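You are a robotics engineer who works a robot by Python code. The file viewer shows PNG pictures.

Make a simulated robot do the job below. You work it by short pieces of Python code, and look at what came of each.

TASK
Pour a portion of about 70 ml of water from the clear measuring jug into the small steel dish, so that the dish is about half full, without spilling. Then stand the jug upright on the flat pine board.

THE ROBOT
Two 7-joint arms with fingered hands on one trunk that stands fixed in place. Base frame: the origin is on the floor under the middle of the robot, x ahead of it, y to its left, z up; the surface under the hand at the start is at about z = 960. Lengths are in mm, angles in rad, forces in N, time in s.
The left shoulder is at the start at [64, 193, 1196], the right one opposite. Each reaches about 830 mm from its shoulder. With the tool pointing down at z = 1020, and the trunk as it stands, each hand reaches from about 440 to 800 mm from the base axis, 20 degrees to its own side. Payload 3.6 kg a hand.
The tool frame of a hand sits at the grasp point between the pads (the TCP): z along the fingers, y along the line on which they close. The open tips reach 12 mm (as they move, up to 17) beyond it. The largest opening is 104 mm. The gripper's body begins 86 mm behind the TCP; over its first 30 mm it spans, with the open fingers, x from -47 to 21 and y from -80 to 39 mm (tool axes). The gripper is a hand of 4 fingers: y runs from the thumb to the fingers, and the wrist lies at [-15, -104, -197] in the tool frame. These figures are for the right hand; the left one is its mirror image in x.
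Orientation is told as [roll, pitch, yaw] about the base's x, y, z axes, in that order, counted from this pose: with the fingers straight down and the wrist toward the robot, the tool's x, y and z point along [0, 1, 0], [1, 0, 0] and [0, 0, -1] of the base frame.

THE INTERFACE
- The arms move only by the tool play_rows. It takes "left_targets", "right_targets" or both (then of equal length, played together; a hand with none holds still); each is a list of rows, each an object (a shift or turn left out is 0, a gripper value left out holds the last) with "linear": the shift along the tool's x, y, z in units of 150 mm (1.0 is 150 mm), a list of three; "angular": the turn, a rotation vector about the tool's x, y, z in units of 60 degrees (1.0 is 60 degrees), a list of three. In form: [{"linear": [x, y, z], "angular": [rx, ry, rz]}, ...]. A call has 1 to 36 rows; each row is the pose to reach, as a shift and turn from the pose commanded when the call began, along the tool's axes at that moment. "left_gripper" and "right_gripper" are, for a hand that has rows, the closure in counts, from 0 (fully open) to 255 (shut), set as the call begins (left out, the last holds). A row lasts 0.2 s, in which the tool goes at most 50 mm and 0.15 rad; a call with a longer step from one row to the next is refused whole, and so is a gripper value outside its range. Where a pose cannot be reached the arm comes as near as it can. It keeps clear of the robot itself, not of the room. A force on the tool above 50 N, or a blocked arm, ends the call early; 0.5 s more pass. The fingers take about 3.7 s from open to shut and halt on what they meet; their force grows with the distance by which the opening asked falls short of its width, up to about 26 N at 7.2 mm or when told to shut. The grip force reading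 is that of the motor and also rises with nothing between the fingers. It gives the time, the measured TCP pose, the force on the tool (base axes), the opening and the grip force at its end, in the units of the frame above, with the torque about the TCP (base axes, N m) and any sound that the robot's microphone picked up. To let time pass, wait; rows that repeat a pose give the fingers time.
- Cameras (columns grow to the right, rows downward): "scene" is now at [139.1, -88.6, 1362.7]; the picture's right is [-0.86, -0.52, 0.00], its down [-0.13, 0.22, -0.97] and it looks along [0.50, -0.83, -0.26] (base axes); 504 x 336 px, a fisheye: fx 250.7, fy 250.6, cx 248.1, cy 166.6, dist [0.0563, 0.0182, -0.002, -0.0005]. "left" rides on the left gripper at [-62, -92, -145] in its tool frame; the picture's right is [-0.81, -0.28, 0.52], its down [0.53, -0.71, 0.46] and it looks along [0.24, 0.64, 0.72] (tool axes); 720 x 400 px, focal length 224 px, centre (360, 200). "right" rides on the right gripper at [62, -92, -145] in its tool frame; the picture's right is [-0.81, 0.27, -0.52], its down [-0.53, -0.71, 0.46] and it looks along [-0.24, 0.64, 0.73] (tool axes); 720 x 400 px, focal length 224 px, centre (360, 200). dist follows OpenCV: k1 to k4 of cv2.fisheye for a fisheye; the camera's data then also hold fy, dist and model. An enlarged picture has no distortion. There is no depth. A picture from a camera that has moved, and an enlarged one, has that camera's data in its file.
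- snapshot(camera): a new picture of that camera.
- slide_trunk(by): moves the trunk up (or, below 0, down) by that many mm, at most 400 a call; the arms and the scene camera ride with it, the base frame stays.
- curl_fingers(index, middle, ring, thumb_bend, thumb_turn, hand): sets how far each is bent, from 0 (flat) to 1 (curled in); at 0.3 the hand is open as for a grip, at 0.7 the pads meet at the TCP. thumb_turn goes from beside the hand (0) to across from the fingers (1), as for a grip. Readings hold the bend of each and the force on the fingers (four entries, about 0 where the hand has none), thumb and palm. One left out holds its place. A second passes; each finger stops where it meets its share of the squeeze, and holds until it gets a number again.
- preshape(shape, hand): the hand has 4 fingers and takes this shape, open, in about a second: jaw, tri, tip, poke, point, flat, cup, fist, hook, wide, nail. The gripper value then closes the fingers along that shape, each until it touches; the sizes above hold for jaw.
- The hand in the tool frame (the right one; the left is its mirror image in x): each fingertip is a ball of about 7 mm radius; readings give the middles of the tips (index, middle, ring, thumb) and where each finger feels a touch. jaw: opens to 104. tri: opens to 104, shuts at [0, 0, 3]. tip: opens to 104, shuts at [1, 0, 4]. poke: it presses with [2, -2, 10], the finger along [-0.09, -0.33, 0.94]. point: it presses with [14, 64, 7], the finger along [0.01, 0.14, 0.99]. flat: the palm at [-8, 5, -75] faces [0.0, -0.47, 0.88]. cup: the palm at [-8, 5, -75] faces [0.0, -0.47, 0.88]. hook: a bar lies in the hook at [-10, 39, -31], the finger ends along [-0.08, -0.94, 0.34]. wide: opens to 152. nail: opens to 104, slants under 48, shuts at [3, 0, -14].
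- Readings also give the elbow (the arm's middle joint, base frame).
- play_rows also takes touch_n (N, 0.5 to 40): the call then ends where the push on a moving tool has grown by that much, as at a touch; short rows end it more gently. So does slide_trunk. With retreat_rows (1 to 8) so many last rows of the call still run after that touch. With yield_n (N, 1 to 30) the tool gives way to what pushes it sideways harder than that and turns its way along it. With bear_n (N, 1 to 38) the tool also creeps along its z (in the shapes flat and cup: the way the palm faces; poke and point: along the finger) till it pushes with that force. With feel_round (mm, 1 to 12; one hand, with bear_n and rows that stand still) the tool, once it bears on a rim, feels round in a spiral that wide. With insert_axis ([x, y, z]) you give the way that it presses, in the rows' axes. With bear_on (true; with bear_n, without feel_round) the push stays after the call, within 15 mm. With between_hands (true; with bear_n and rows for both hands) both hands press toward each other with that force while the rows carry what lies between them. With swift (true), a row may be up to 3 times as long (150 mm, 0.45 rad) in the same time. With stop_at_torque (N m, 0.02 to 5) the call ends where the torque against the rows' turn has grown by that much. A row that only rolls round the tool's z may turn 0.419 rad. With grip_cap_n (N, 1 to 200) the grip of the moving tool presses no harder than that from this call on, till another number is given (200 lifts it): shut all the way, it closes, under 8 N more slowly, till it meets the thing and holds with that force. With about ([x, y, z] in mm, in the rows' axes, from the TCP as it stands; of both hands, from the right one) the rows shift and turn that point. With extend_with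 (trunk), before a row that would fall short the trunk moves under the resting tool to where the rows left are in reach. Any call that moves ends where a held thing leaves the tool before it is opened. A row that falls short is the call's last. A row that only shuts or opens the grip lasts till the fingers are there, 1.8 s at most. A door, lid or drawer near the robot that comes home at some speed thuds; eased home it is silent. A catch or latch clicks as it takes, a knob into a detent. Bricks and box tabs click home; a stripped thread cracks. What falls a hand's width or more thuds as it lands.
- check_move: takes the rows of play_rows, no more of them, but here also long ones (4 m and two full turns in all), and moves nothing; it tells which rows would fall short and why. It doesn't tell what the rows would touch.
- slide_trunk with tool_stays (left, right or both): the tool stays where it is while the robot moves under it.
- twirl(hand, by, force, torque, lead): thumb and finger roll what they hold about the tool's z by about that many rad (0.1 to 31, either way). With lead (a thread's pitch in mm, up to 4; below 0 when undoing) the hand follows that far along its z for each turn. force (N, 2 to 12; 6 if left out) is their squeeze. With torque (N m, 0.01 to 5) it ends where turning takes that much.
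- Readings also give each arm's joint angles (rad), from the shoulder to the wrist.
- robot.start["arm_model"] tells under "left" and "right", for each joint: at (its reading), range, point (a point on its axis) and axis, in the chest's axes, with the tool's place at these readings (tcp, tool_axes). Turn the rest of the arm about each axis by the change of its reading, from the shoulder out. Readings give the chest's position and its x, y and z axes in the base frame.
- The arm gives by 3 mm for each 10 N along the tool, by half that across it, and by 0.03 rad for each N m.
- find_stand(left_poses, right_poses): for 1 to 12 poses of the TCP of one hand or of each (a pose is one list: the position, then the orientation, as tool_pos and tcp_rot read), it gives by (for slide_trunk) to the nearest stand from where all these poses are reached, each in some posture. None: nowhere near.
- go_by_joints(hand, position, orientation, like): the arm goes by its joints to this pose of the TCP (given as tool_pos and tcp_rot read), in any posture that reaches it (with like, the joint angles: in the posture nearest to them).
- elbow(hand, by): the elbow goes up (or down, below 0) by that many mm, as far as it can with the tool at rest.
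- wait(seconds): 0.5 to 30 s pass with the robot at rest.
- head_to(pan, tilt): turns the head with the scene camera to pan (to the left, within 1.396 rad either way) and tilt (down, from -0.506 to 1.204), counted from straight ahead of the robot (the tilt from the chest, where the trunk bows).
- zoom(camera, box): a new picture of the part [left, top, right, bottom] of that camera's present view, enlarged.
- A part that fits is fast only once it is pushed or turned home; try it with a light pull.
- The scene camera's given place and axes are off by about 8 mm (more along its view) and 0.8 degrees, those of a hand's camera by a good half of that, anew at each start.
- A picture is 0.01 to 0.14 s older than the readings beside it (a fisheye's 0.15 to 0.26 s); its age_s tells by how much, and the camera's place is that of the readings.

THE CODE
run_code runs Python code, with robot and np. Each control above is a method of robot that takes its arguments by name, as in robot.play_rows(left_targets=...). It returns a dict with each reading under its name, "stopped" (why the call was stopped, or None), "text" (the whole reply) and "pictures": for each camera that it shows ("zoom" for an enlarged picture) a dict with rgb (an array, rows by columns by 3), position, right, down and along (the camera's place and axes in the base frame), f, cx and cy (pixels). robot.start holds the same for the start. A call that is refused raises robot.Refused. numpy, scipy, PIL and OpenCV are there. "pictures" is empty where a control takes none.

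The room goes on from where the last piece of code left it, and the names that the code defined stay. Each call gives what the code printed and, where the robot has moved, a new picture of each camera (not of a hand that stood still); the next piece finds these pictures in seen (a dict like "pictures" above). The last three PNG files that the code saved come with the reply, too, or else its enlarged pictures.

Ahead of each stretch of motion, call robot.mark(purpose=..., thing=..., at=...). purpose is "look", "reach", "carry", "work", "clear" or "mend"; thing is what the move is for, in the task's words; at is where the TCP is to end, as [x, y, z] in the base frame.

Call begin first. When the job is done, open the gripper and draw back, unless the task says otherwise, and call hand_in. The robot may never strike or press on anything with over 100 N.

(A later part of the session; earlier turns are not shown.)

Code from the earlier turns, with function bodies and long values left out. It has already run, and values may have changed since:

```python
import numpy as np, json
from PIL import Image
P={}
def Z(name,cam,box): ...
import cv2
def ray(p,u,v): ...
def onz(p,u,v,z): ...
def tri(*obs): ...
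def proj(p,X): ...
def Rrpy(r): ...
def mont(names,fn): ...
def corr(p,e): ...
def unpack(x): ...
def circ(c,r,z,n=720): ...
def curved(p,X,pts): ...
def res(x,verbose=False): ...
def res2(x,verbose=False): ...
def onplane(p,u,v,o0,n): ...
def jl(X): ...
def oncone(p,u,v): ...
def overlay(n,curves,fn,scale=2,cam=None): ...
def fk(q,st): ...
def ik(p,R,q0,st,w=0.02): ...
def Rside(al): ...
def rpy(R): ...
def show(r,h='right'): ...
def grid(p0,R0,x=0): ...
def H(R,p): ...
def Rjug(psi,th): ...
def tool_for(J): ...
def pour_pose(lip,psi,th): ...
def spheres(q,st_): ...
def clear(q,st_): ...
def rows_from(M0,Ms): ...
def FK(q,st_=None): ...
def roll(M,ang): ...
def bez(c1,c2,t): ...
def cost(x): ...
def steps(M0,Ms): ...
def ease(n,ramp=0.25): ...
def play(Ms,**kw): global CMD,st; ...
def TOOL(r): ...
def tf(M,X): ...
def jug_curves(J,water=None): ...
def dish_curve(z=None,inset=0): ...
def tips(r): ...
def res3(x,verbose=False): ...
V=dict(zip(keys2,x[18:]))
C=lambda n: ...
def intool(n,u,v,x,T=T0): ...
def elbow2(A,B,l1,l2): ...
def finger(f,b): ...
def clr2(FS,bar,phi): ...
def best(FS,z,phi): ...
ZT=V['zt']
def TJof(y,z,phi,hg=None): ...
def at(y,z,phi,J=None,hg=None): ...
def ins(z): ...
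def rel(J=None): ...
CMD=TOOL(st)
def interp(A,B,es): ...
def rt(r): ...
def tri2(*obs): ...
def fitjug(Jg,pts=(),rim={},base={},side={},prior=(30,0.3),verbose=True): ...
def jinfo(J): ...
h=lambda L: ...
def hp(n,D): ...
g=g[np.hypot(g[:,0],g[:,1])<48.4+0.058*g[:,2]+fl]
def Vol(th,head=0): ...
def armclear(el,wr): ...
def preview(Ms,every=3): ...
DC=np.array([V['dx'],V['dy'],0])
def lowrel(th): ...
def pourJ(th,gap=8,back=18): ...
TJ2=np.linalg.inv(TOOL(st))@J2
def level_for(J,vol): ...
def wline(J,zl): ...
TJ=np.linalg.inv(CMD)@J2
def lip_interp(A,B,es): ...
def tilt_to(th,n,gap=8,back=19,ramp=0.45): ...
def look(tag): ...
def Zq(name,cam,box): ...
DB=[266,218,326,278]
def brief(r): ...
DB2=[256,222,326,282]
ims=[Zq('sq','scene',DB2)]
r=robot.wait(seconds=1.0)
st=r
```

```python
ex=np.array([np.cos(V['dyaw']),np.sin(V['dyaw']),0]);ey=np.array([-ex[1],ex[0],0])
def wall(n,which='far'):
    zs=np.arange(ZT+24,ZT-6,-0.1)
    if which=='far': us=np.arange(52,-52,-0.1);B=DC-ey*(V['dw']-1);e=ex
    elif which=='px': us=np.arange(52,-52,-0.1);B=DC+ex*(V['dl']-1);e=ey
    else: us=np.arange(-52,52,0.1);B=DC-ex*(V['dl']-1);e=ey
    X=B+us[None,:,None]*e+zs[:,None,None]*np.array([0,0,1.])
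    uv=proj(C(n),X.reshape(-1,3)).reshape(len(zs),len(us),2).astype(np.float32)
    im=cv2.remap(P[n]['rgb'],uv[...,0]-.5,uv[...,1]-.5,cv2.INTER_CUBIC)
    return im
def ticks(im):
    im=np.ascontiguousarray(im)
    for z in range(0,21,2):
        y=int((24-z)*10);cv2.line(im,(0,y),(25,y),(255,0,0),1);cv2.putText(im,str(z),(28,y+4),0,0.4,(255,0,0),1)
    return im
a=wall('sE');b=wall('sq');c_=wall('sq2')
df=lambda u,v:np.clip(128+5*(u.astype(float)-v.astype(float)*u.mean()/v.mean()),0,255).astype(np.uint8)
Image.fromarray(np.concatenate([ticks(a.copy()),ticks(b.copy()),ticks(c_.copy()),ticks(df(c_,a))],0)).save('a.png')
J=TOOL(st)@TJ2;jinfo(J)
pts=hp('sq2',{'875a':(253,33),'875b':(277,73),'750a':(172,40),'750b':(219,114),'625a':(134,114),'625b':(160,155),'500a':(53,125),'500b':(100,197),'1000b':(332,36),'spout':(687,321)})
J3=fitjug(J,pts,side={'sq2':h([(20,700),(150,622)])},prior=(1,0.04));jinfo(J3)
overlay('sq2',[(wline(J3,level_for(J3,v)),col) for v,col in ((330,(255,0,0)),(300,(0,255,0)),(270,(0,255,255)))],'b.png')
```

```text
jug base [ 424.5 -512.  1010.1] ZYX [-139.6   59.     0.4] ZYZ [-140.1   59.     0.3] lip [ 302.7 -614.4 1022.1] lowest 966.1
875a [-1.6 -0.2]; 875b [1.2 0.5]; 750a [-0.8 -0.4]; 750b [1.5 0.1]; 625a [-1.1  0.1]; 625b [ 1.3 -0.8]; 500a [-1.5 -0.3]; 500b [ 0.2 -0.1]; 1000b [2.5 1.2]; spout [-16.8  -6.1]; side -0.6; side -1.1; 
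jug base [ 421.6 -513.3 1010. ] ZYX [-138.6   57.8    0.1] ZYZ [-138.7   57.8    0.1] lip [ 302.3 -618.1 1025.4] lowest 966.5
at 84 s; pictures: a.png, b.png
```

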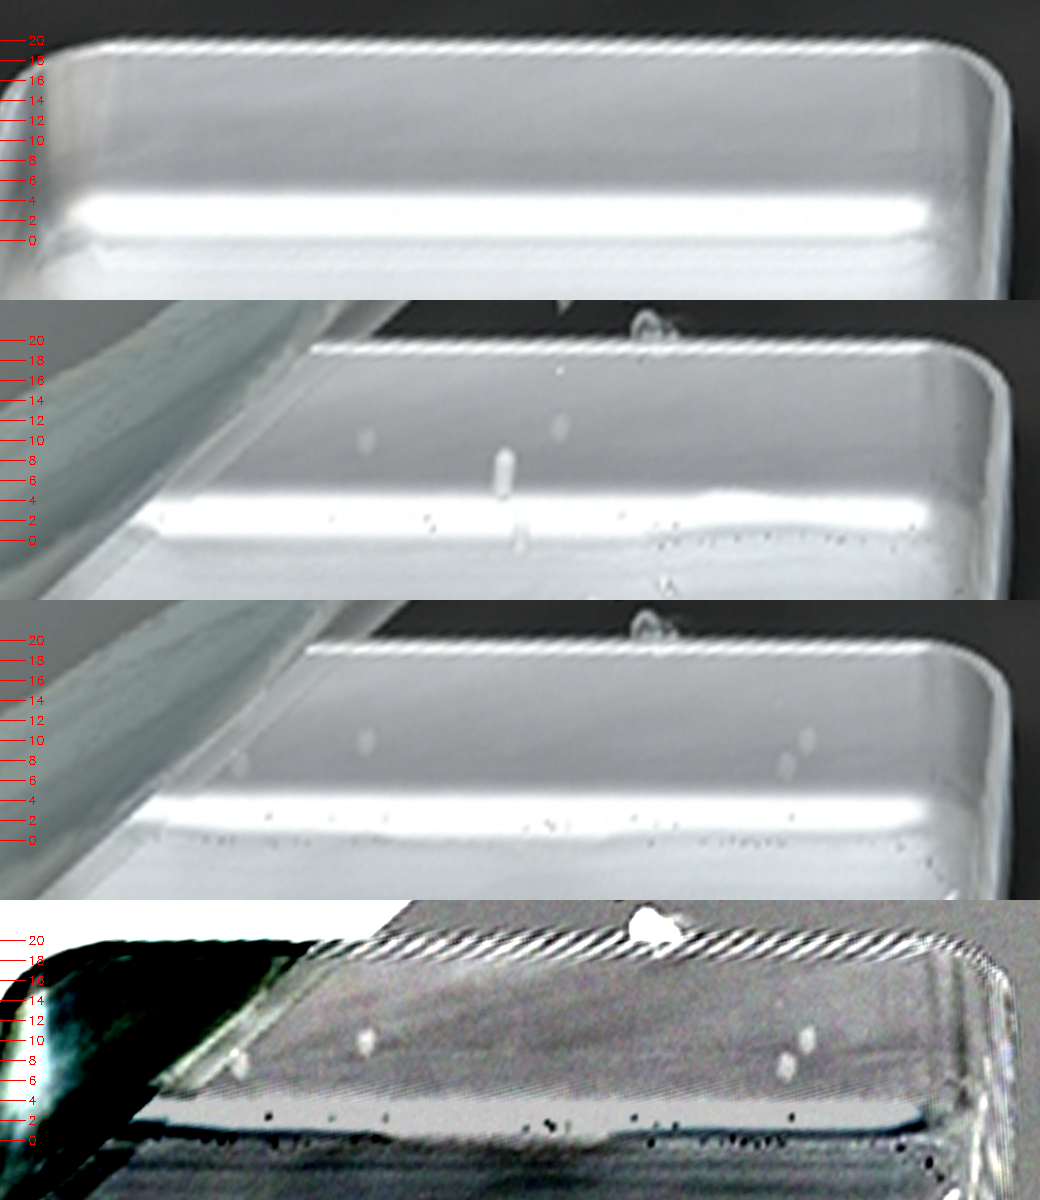

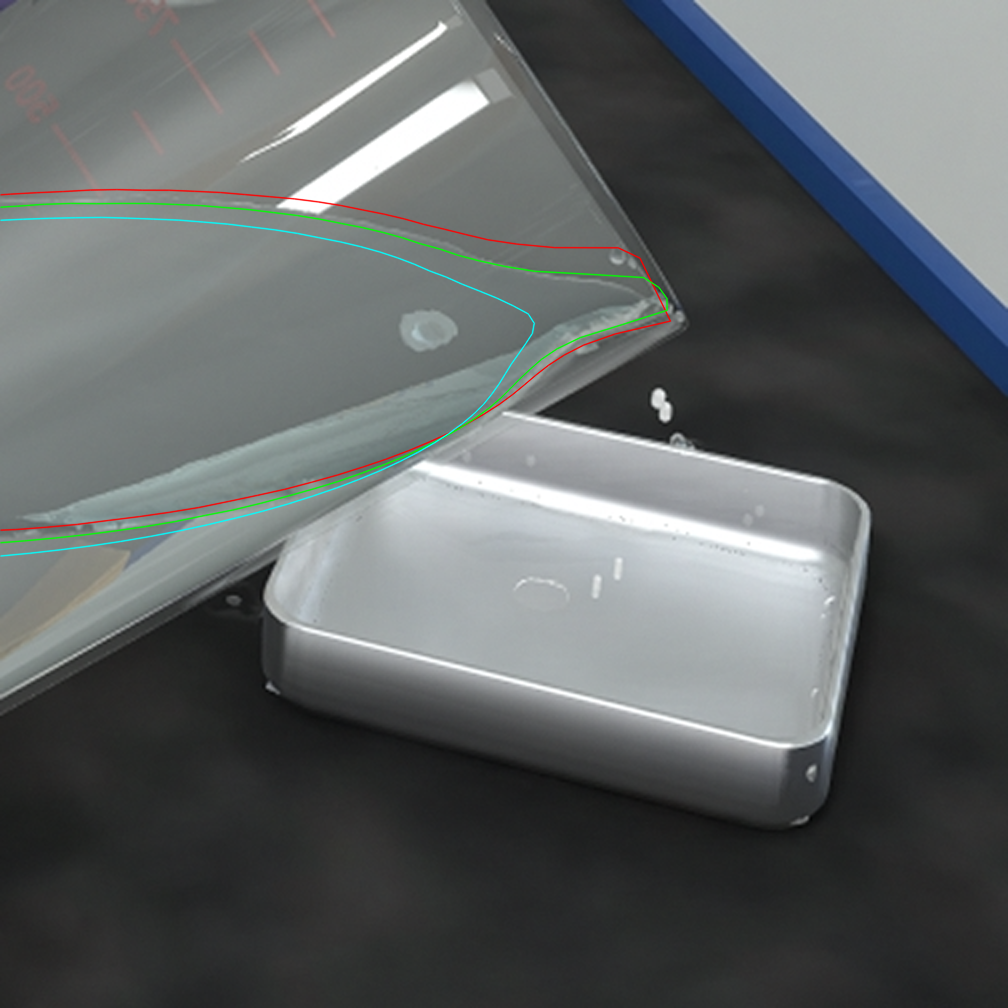

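```python
def pourJ2(th,gap=6.5,back=-8,side=3):
    J=pourJ(th,gap,back);J[:3,3]+=side*ey;return J
Ja=pourJ2(61.5);Jb=pourJ2(54,8)
Js=lip_interp(CMD@TJ,Ja,ease(5,0.5))+lip_interp(Ja,pourJ2(61.7),np.linspace(0,1,12)[1:])+lip_interp(pourJ2(61.7),Jb,ease(8,0.5))
r=play([tool_for(J) for J in Js]);brief(r)
r=robot.wait(seconds=4.0);st=r;brief(r)
Zq('sq3','scene',[268,232,324,284]);Zq('sq4','scene',[220,200,310,280])
overlay('sq3',[],'a.png');overlay('sq4',[],'b.png')
c_=wall('sq3');Image.fromarray(np.concatenate([ticks(a.copy()),ticks(c_.copy()),ticks(df(c_,a))],0)).save('c.png')
```

```text
92.2 None [432.6, -580.1, 1144.7] [1.36, 0.708, -2.851] None [7.9, 1.1, 1.7, 0.0, 0.3, 0.8] []
96.7 None [432.4, -580.3, 1144.5] [1.355, 0.708, -2.853] [0.05, -0.03, -4.54] [7.2, 1.0, 1.9, 0.0, 0.4, 1.0] []
at 98 s; pictures: scene, right, a.png, b.png, c.png
```

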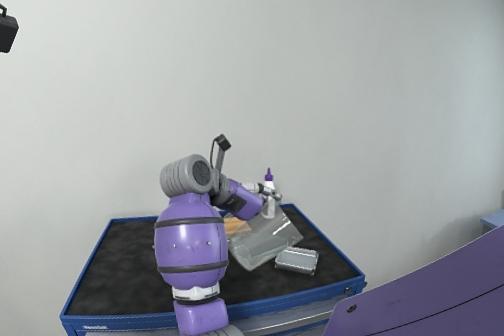

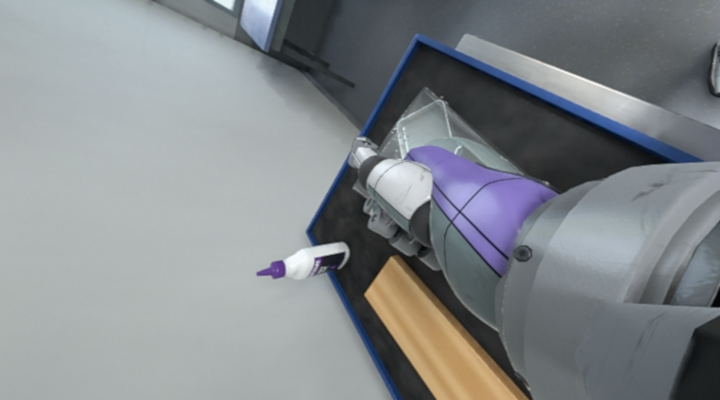

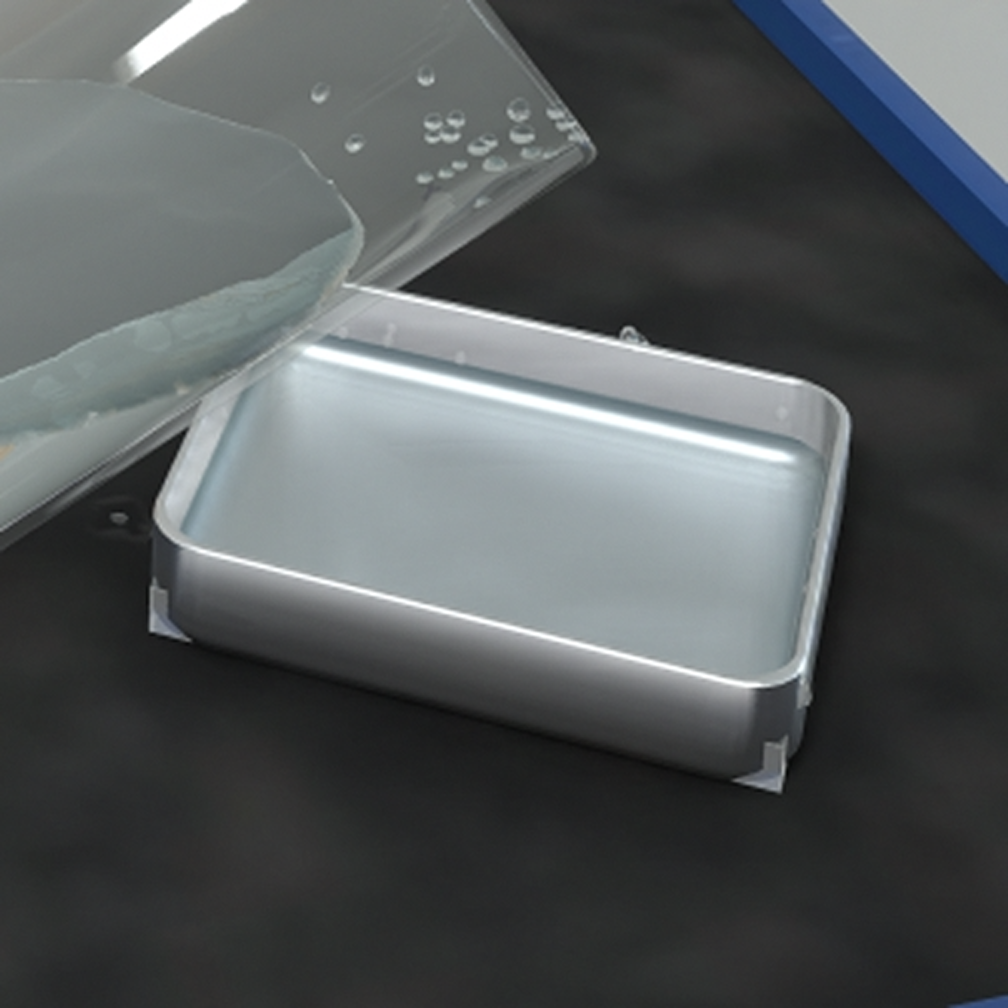

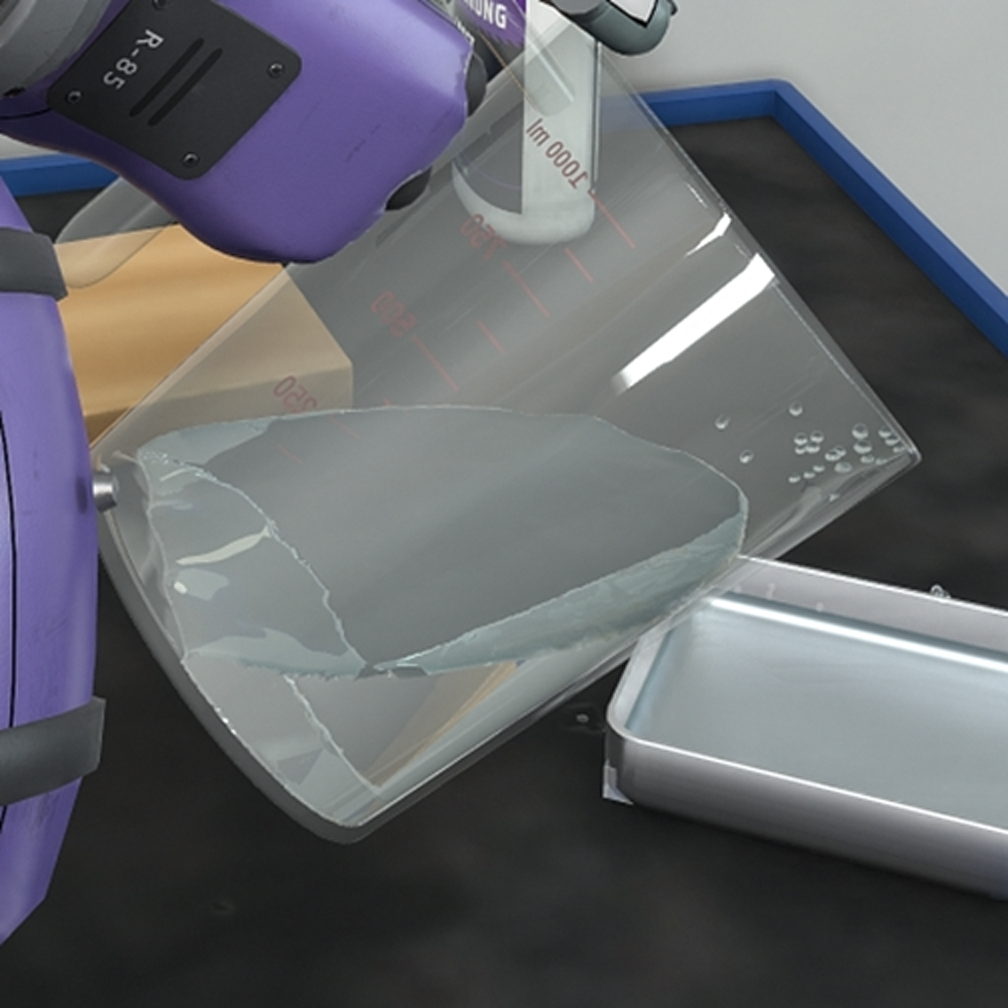

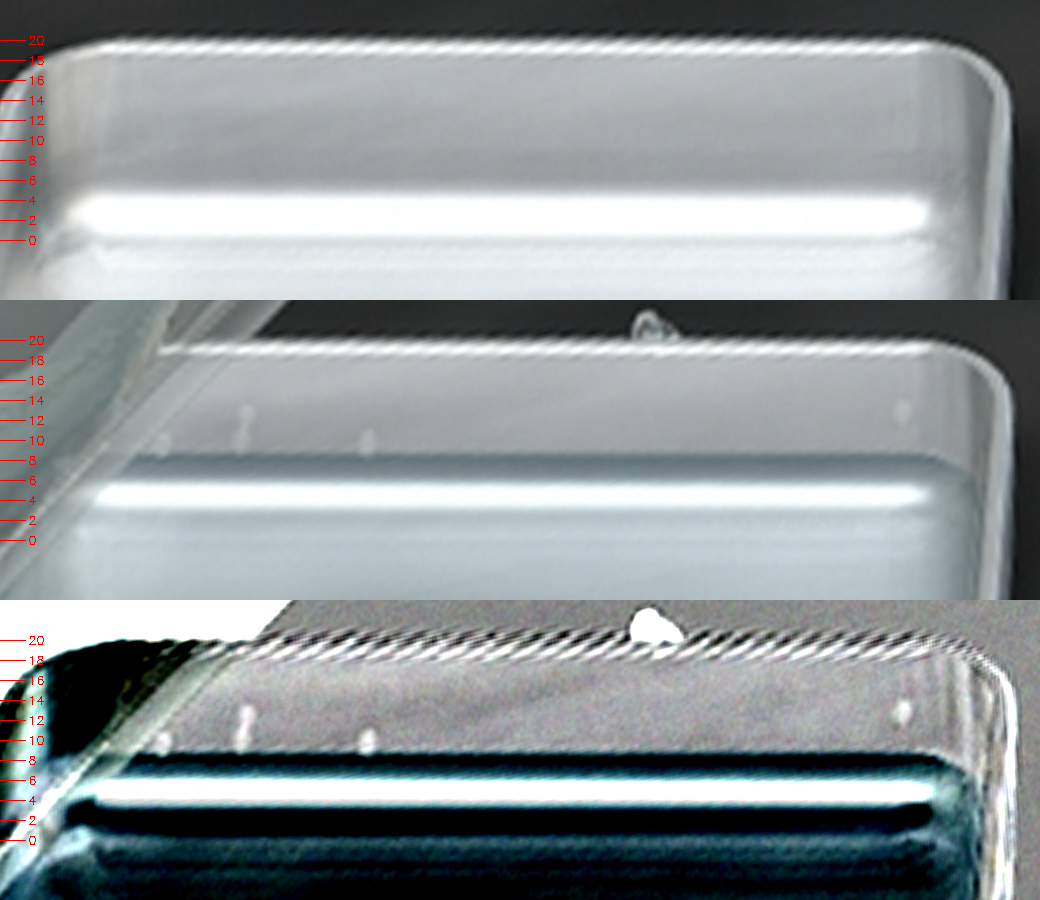

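```python
r=robot.wait(seconds=4.0);st=r;brief(r)
Zq('sq5','scene',[302,260,320,278]);Zq('sq6','scene',[268,254,286,272])
Image.fromarray(np.concatenate([P['sq6']['rgb'],P['sq5']['rgb']],1)).save('a.png')
Zq('rq','right',[380,85,460,165]);overlay('rq',[(dish_curve(),(255,255,0))],'b.png')
```

```text
105.1 None [432.4, -580.3, 1144.5] [1.355, 0.708, -2.853] [0.02, -0.09, -4.54] [7.5, 0.8, 1.8, 0.0, 0.3, 0.8] []
at 107 s; pictures: scene, a.png, b.png
```

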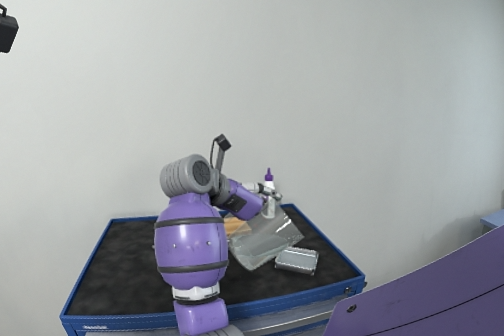

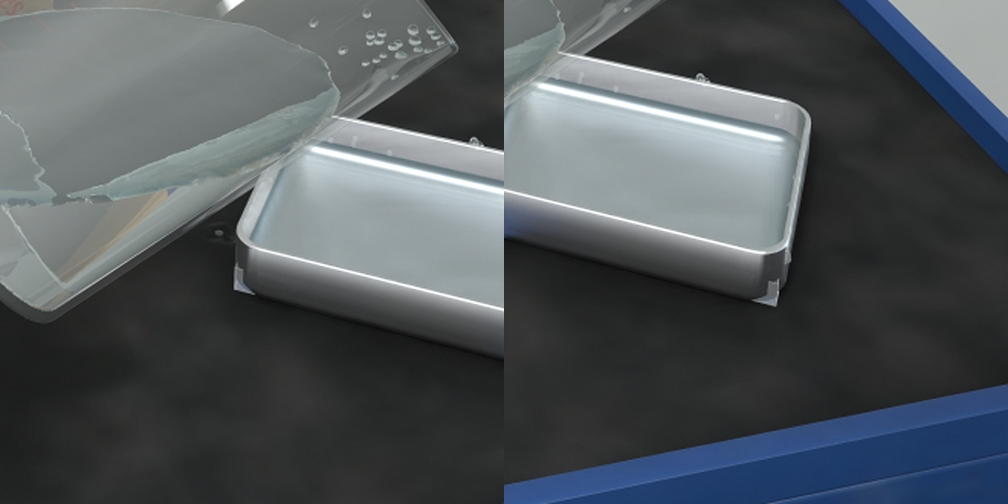

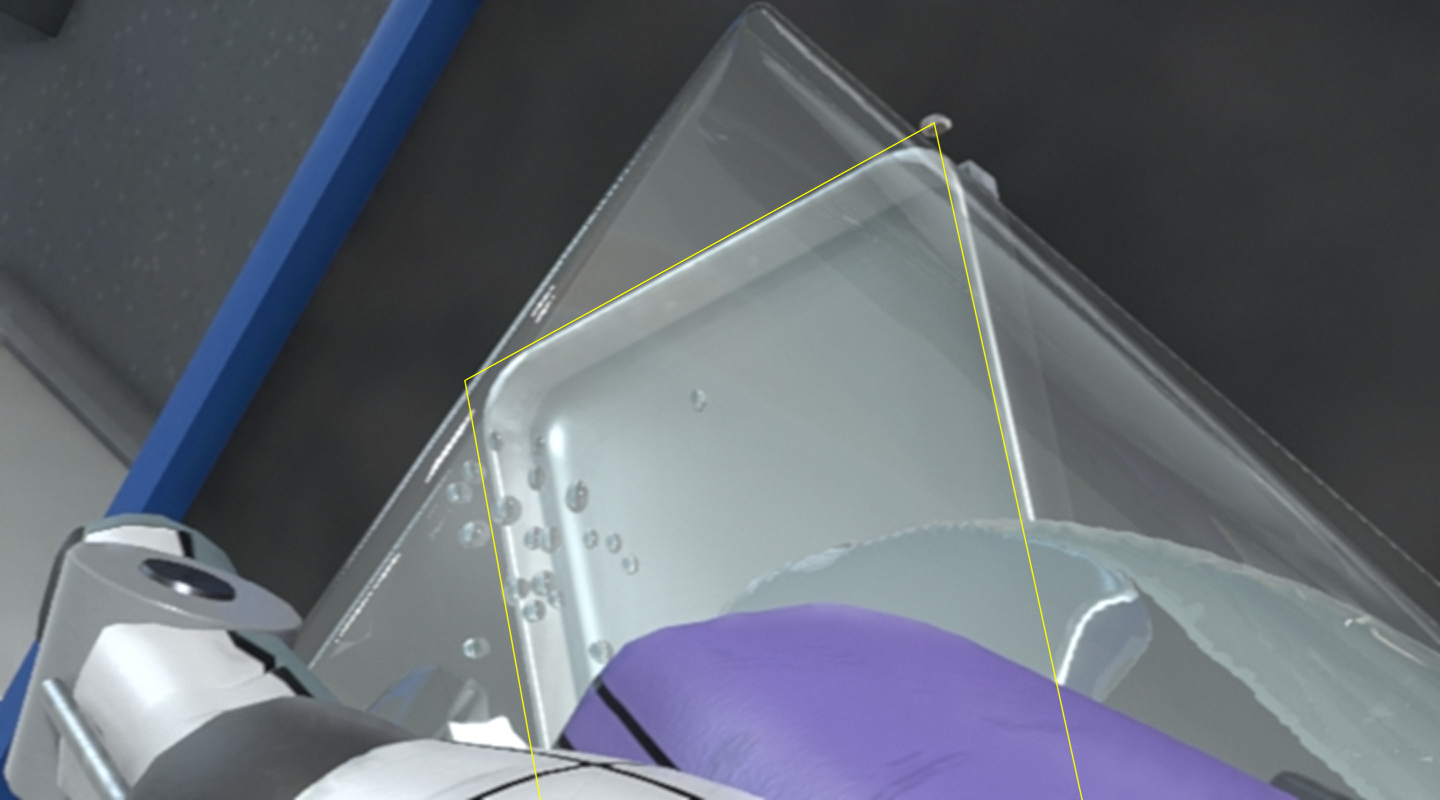

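```python
def crop(n,u,v,w=30,k=12):
    im=cv2.resize(P[n]['rgb'][v-w:v+w,u-w:u+w],None,fx=k,fy=k,interpolation=cv2.INTER_CUBIC)
    return np.clip((im/255.)**0.7*255,0,255).astype(np.uint8)
Image.fromarray(np.concatenate([crop('sq6',244,272),crop('sq5',266,282)],1)).save('a.png')
for n,sg in (('sq6',1),('sq5',-1)):
    X=DC+sg*ex*(V['dl']-1.2)+ey*(V['dw']-1.2)
    print(n,proj(C(n),[X+[0,0,ZT+z] for z in (0,1,8.6,10,19.1)]))
```

```text
sq6 [[233.168 293.314]
 [233.249 290.604]
 [233.866 269.927]
 [233.98  266.102]
 [234.726 241.128]]
sq5 [[274.473 311.517]
 [274.71  308.674]
 [276.516 286.976]
 [276.85  282.962]
 [279.033 256.741]]
at 107 s; pictures: a.png
```

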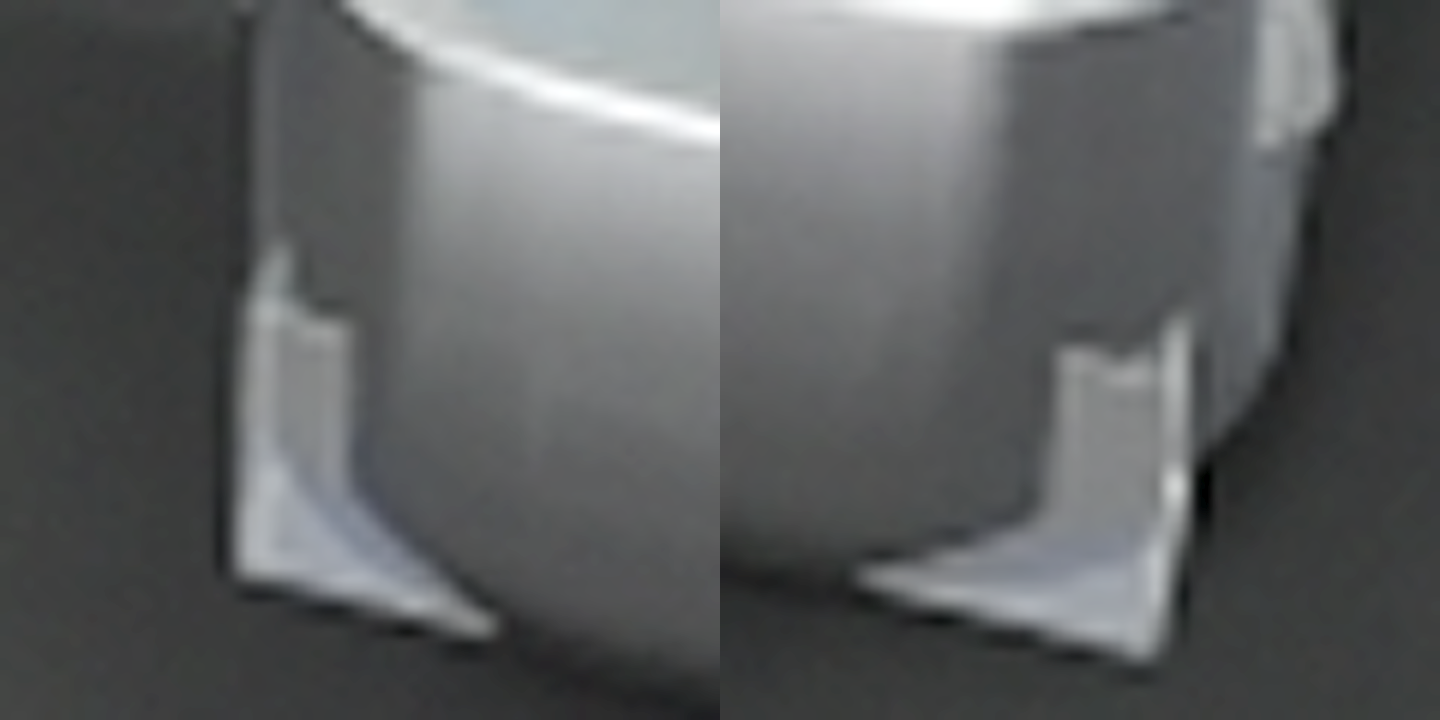

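```python
Ja=pourJ2(61.8,back=-6);Jb=pourJ2(54,8,back=-6)
Js=lip_interp(CMD@TJ,Ja,ease(9,0.5))+lip_interp(Ja,pourJ2(61.9,back=-6),np.linspace(0,1,6)[1:])+lip_interp(pourJ2(61.9,back=-6),Jb,ease(8,0.5))
r=play([tool_for(J) for J in Js]);brief(r)
r=robot.wait(seconds=4.0);st=r;brief(r)
Zq('sq3','scene',[268,232,324,284])
overlay('sq3',[],'a.png')
c_=wall('sq3');Image.fromarray(ticks(c_.copy())).save('c.png')
uv=[proj(C('sq3'),DC+sg*ex*(V['dl']-1.2)+ey*(V['dw']-1.2)+[0,0,ZT+8])[0].astype(int) for sg in (1,-1)];print(uv)
Image.fromarray(np.concatenate([crop('sq3',*q) for q in uv],1)).save('b.png')
print([proj(C('sq3'),[DC+sg*ex*(V['dl']-1.2)+ey*(V['dw']-1.2)+[0,0,ZT+z] for z in (1,11)]) for sg in (1,-1)])
```

```text
115.0 None [433.5, -579.4, 1146.4] [1.36, 0.713, -2.85] None [7.7, 1.0, 1.8, 0.0, 0.3, 0.7] []
119.4 None [433.4, -579.5, 1146.2] [1.36, 0.713, -2.85] [-0.04, 0.01, -4.57] [7.3, 0.9, 1.9, 0.0, 0.2, 0.9] []
[array([ 74, 297]), array([394, 378])]
[array([[ 73.749, 316.704],
       [ 74.562, 289.468]]), array([[392.91 , 398.474],
       [395.289, 369.892]])]
at 120 s; pictures: scene, a.png, c.png, b.png
```

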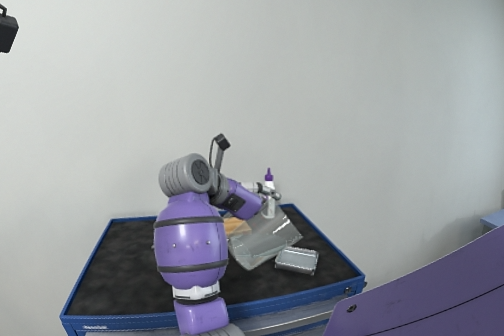

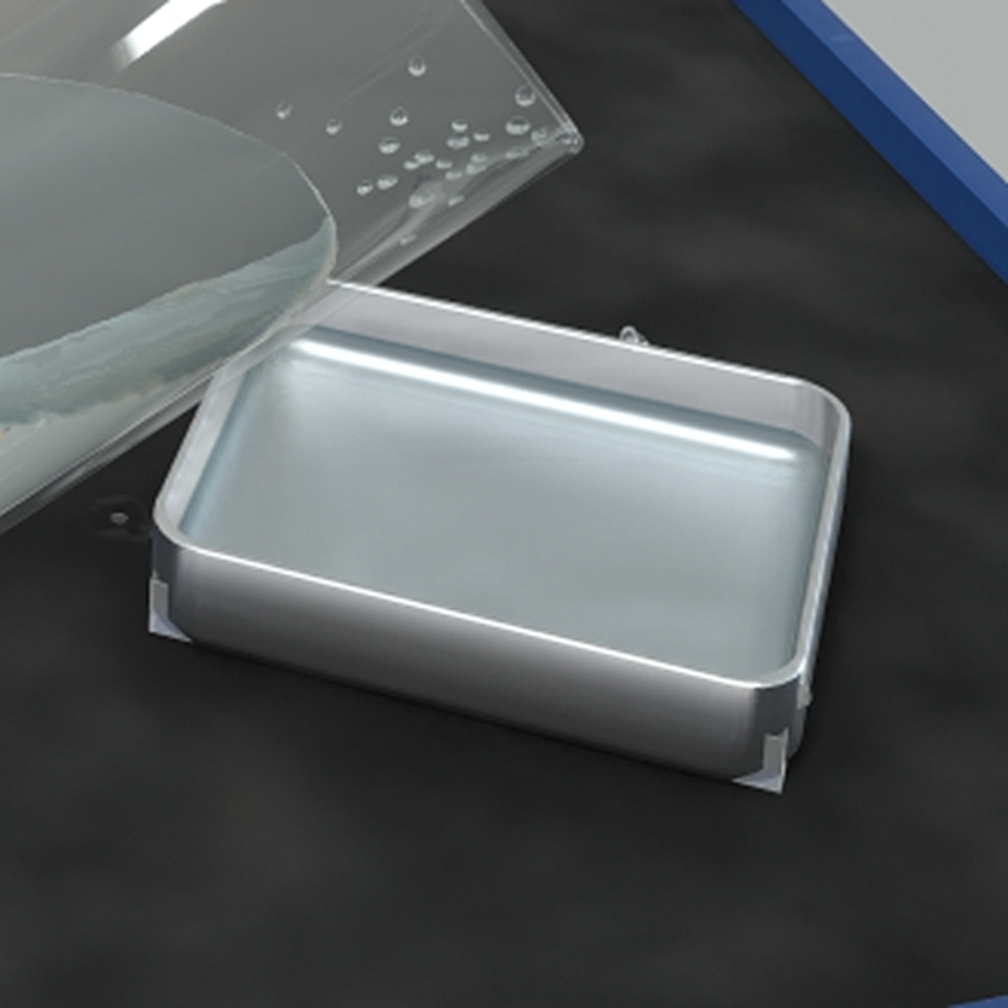

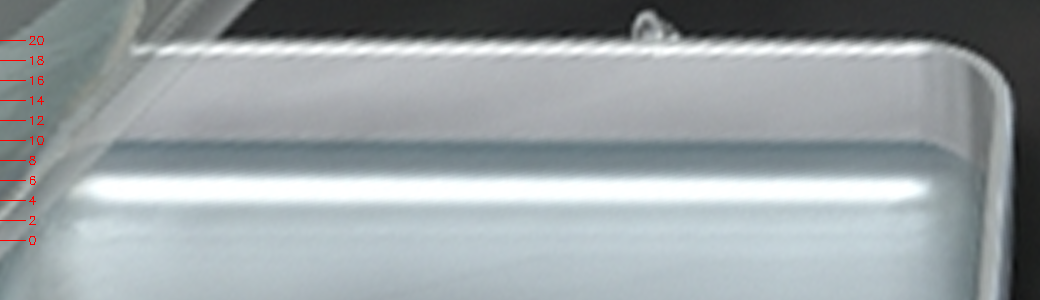

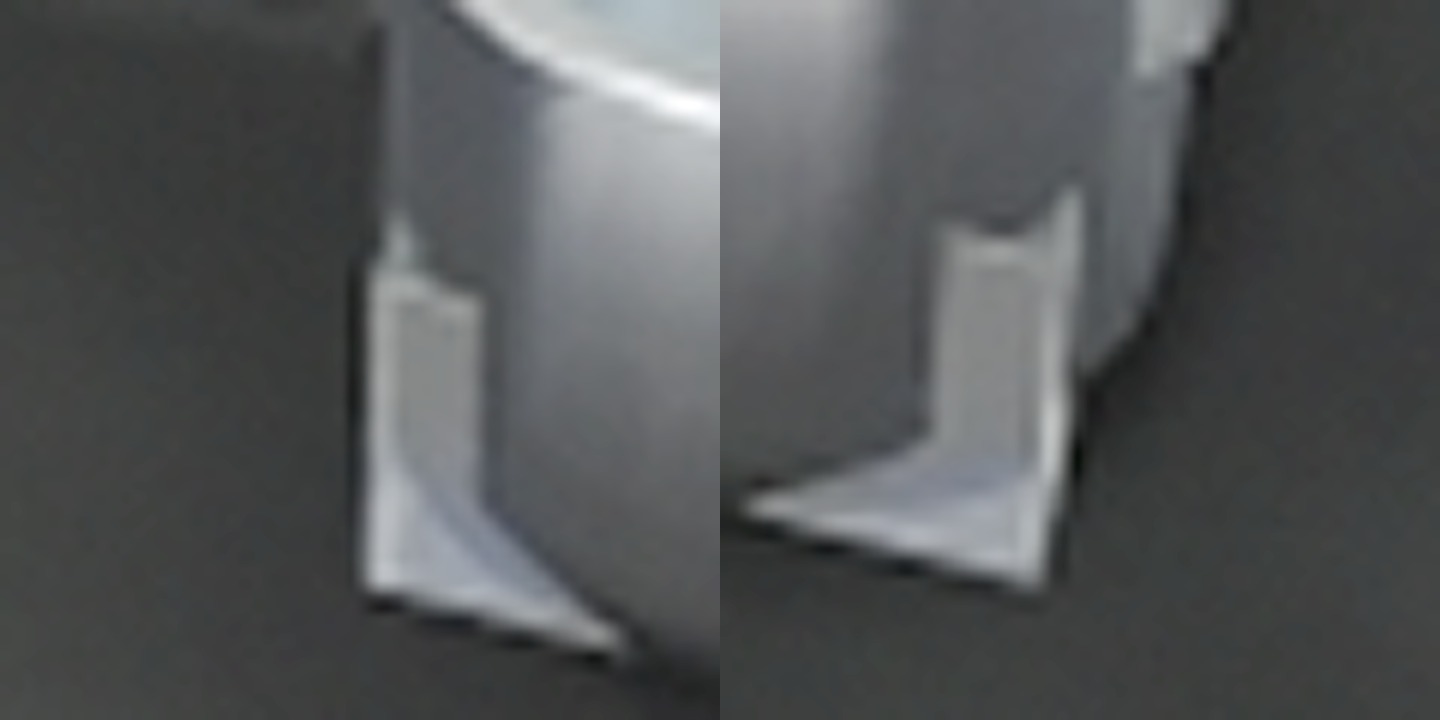

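```python
r=robot.wait(seconds=8.0);st=r;brief(r);print(r.get('left_mean force'))
Zq('sP2','scene',[215,195,325,285]);overlay('sP2',[],'a.png');overlay('sP1',[],'b.png')
```

```text
131.3 None [433.4, -579.5, 1146.3] [1.36, 0.713, -2.85] [-0.06, 0.04, -4.4] [8.7, 1.4, 1.3, 0.0, 0.2, 0.6] []
[0.03, -0.08, -0.02]
at 132 s; pictures: scene, a.png, b.png
```

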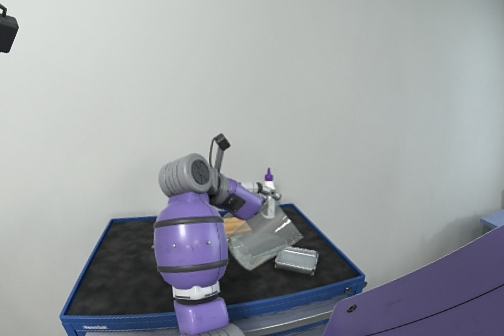

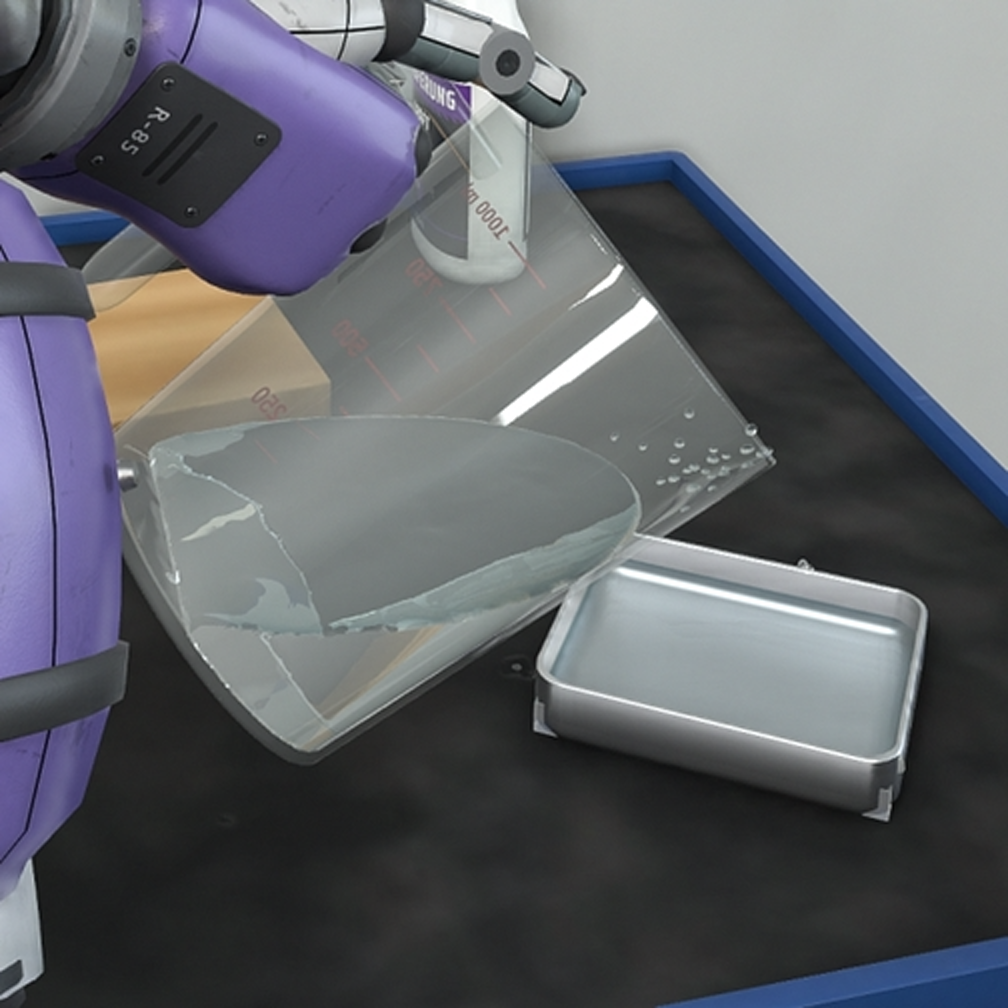

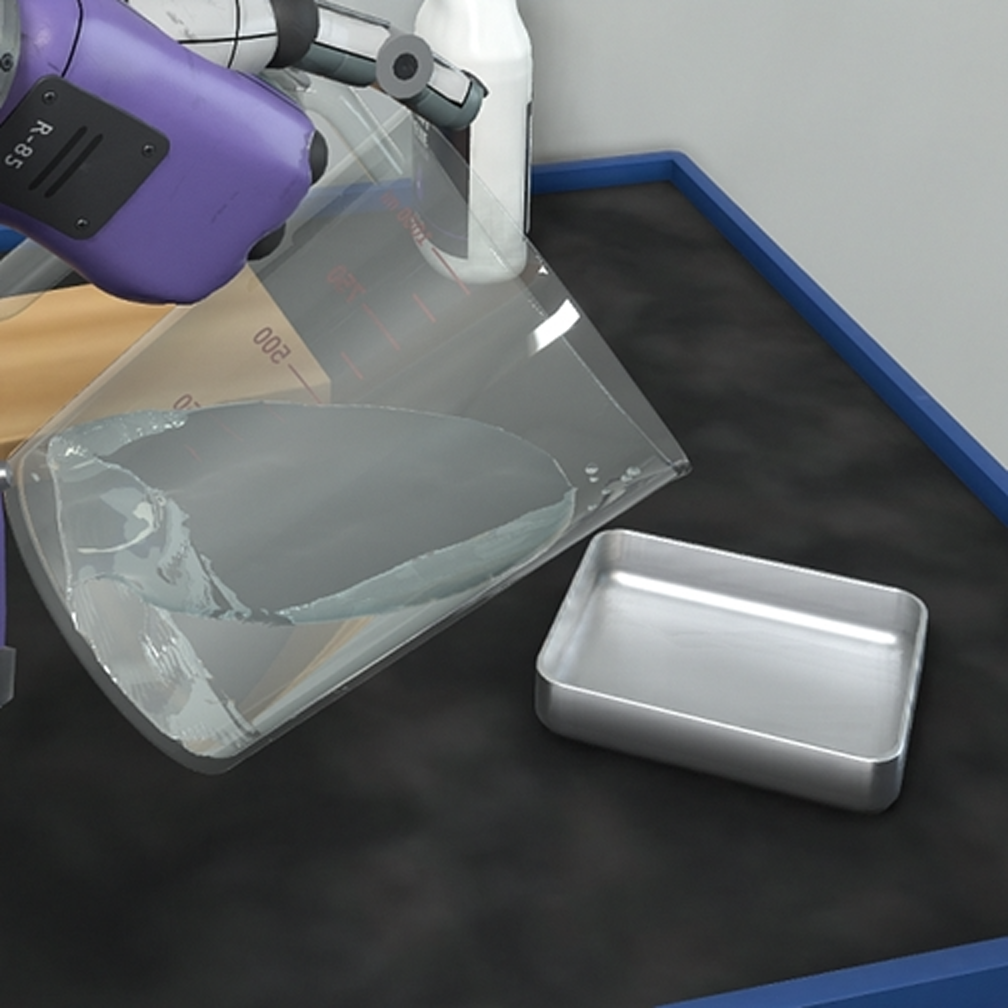

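```python
def volfit(n,T,D,base,side,wl):
    J=fitjug(T@TJ2,hp(n,D),base={n:h(base)},side={n:h(side)},prior=(1,0.03),verbose=False);jinfo(J)
    zs=[]
    for k,q in [('far',x) for x in h(wl[0])]+[('near',x) for x in h(wl[1])]:
        o,d=ray(C(n),*q);X=o+np.linspace(450,850,8000)[:,None]*d;Y=tf(np.linalg.inv(J),X)
        f=np.hypot(Y[:,0],Y[:,1])-48.4-0.058*Y[:,2];i=np.where(np.diff(np.sign(f)))[0]
        if len(i): zs.append(X[i[-1 if k=='far' else 0],2])
    G_=tf(J,g)[:,2];v=[(G_<z).sum()/1000 for z in zs];print(np.round(v),np.mean(v));return J
Tb=H(Rrpy([1.373,0.692,-2.839]),[455.5,-563.9,1144.5])
Jb_=volfit('sP1',Tb,{'750a':(362,301),'750b':(400,349),'875a':(415,295),'875b':(435,321),'625a':(342,352),'625b':(363,378),'500a':(289,365),'1000a':(431,248),'1000b':(467,293)},
 [(20,580),(70,675),(140,745),(200,773)],[(330,705),(480,608),(90,378),(150,320)],([(200,407),(280,402),(360,405),(440,414),(510,435)],[(230,618),(300,623),(380,615),(460,592)]))
J4=volfit('sP2',TOOL(st),{'750a':(440,296),'750b':(475,345),'875a':(492,289),'875b':(511,315),'625a':(419,347),'625b':(438,374),'500a':(366,358),'1000a':(511,241),'1000b':(545,287)},
 [(130,560),(170,655),(235,733),(290,764)],[(420,700),(540,620),(180,378),(250,312)],([(280,419),(360,416),(440,420),(520,428),(590,451)],[(290,632),(360,631),(450,621),(530,597)]))
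TJ4=np.linalg.inv(TOOL(st))@J4;print(TJ4)
```

```text
jug base [ 446.5 -493.9 1005.7] ZYX [-139.4   52.     1.2] ZYZ [-140.8   52.     0.9] lip [ 325.9 -593.5 1037. ] lowest 965.2
[367. 359. 351. 352. 349. 368. 338. 320. 319.] 347.06033333333335

jug base [ 425.1 -506.8 1007.6] ZYX [-137.2   53.1    1. ] ZYZ [-138.4   53.1    0.7] lip [ 308.3 -611.7 1035.9] lowest 966.5
[302. 289. 281. 288. 286. 305. 298. 285. 295.] 292.2191111111111
[[  -0.191   -0.077    0.979 -125.934]
 [   0.931   -0.33     0.156   80.921]
 [   0.311    0.941    0.135  -46.724]
 [   0.       0.       0.       1.   ]]
at 132 s; pictures: none, as the robot has not moved
```

```python
Ja=pourJ2(62.15,back=-5,side=4);Jc=pourJ2(62.25,back=-5,side=4);Jb=pourJ2(50,10,back=-5,side=4)
Js=lip_interp(CMD@TJ,Ja,ease(9,0.5))+lip_interp(Ja,Jc,np.linspace(0,1,5)[1:])+lip_interp(Jc,Jb,ease(10,0.5))
r=play([tool_for(J) for J in Js]);brief(r)
r=robot.wait(seconds=4.0);st=r;brief(r)
Zq('sq3','scene',[262,226,332,290])
overlay('sq3',[],'a.png')
c_=wall('sq3');Image.fromarray(ticks(c_.copy())).save('c.png')
pr=c_[:,300:850,0].mean(1);d=np.gradient(pr);i=np.argmin(d[90:170])+90;print('level',24-i/10)
```

```text
140.1 None [441.0, -573.1, 1147.5] [1.392, 0.647, -2.829] None [8.0, 1.2, 1.5, 0.0, 0.3, 0.8] []
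144.5 None [440.8, -573.2, 1147.5] [1.394, 0.65, -2.83] [0.1, 0.11, -4.3] [7.2, 1.1, 1.7, 0.0, 0.4, 0.9] []
level 11.0
at 145 s; pictures: scene, right, a.png, c.png
```

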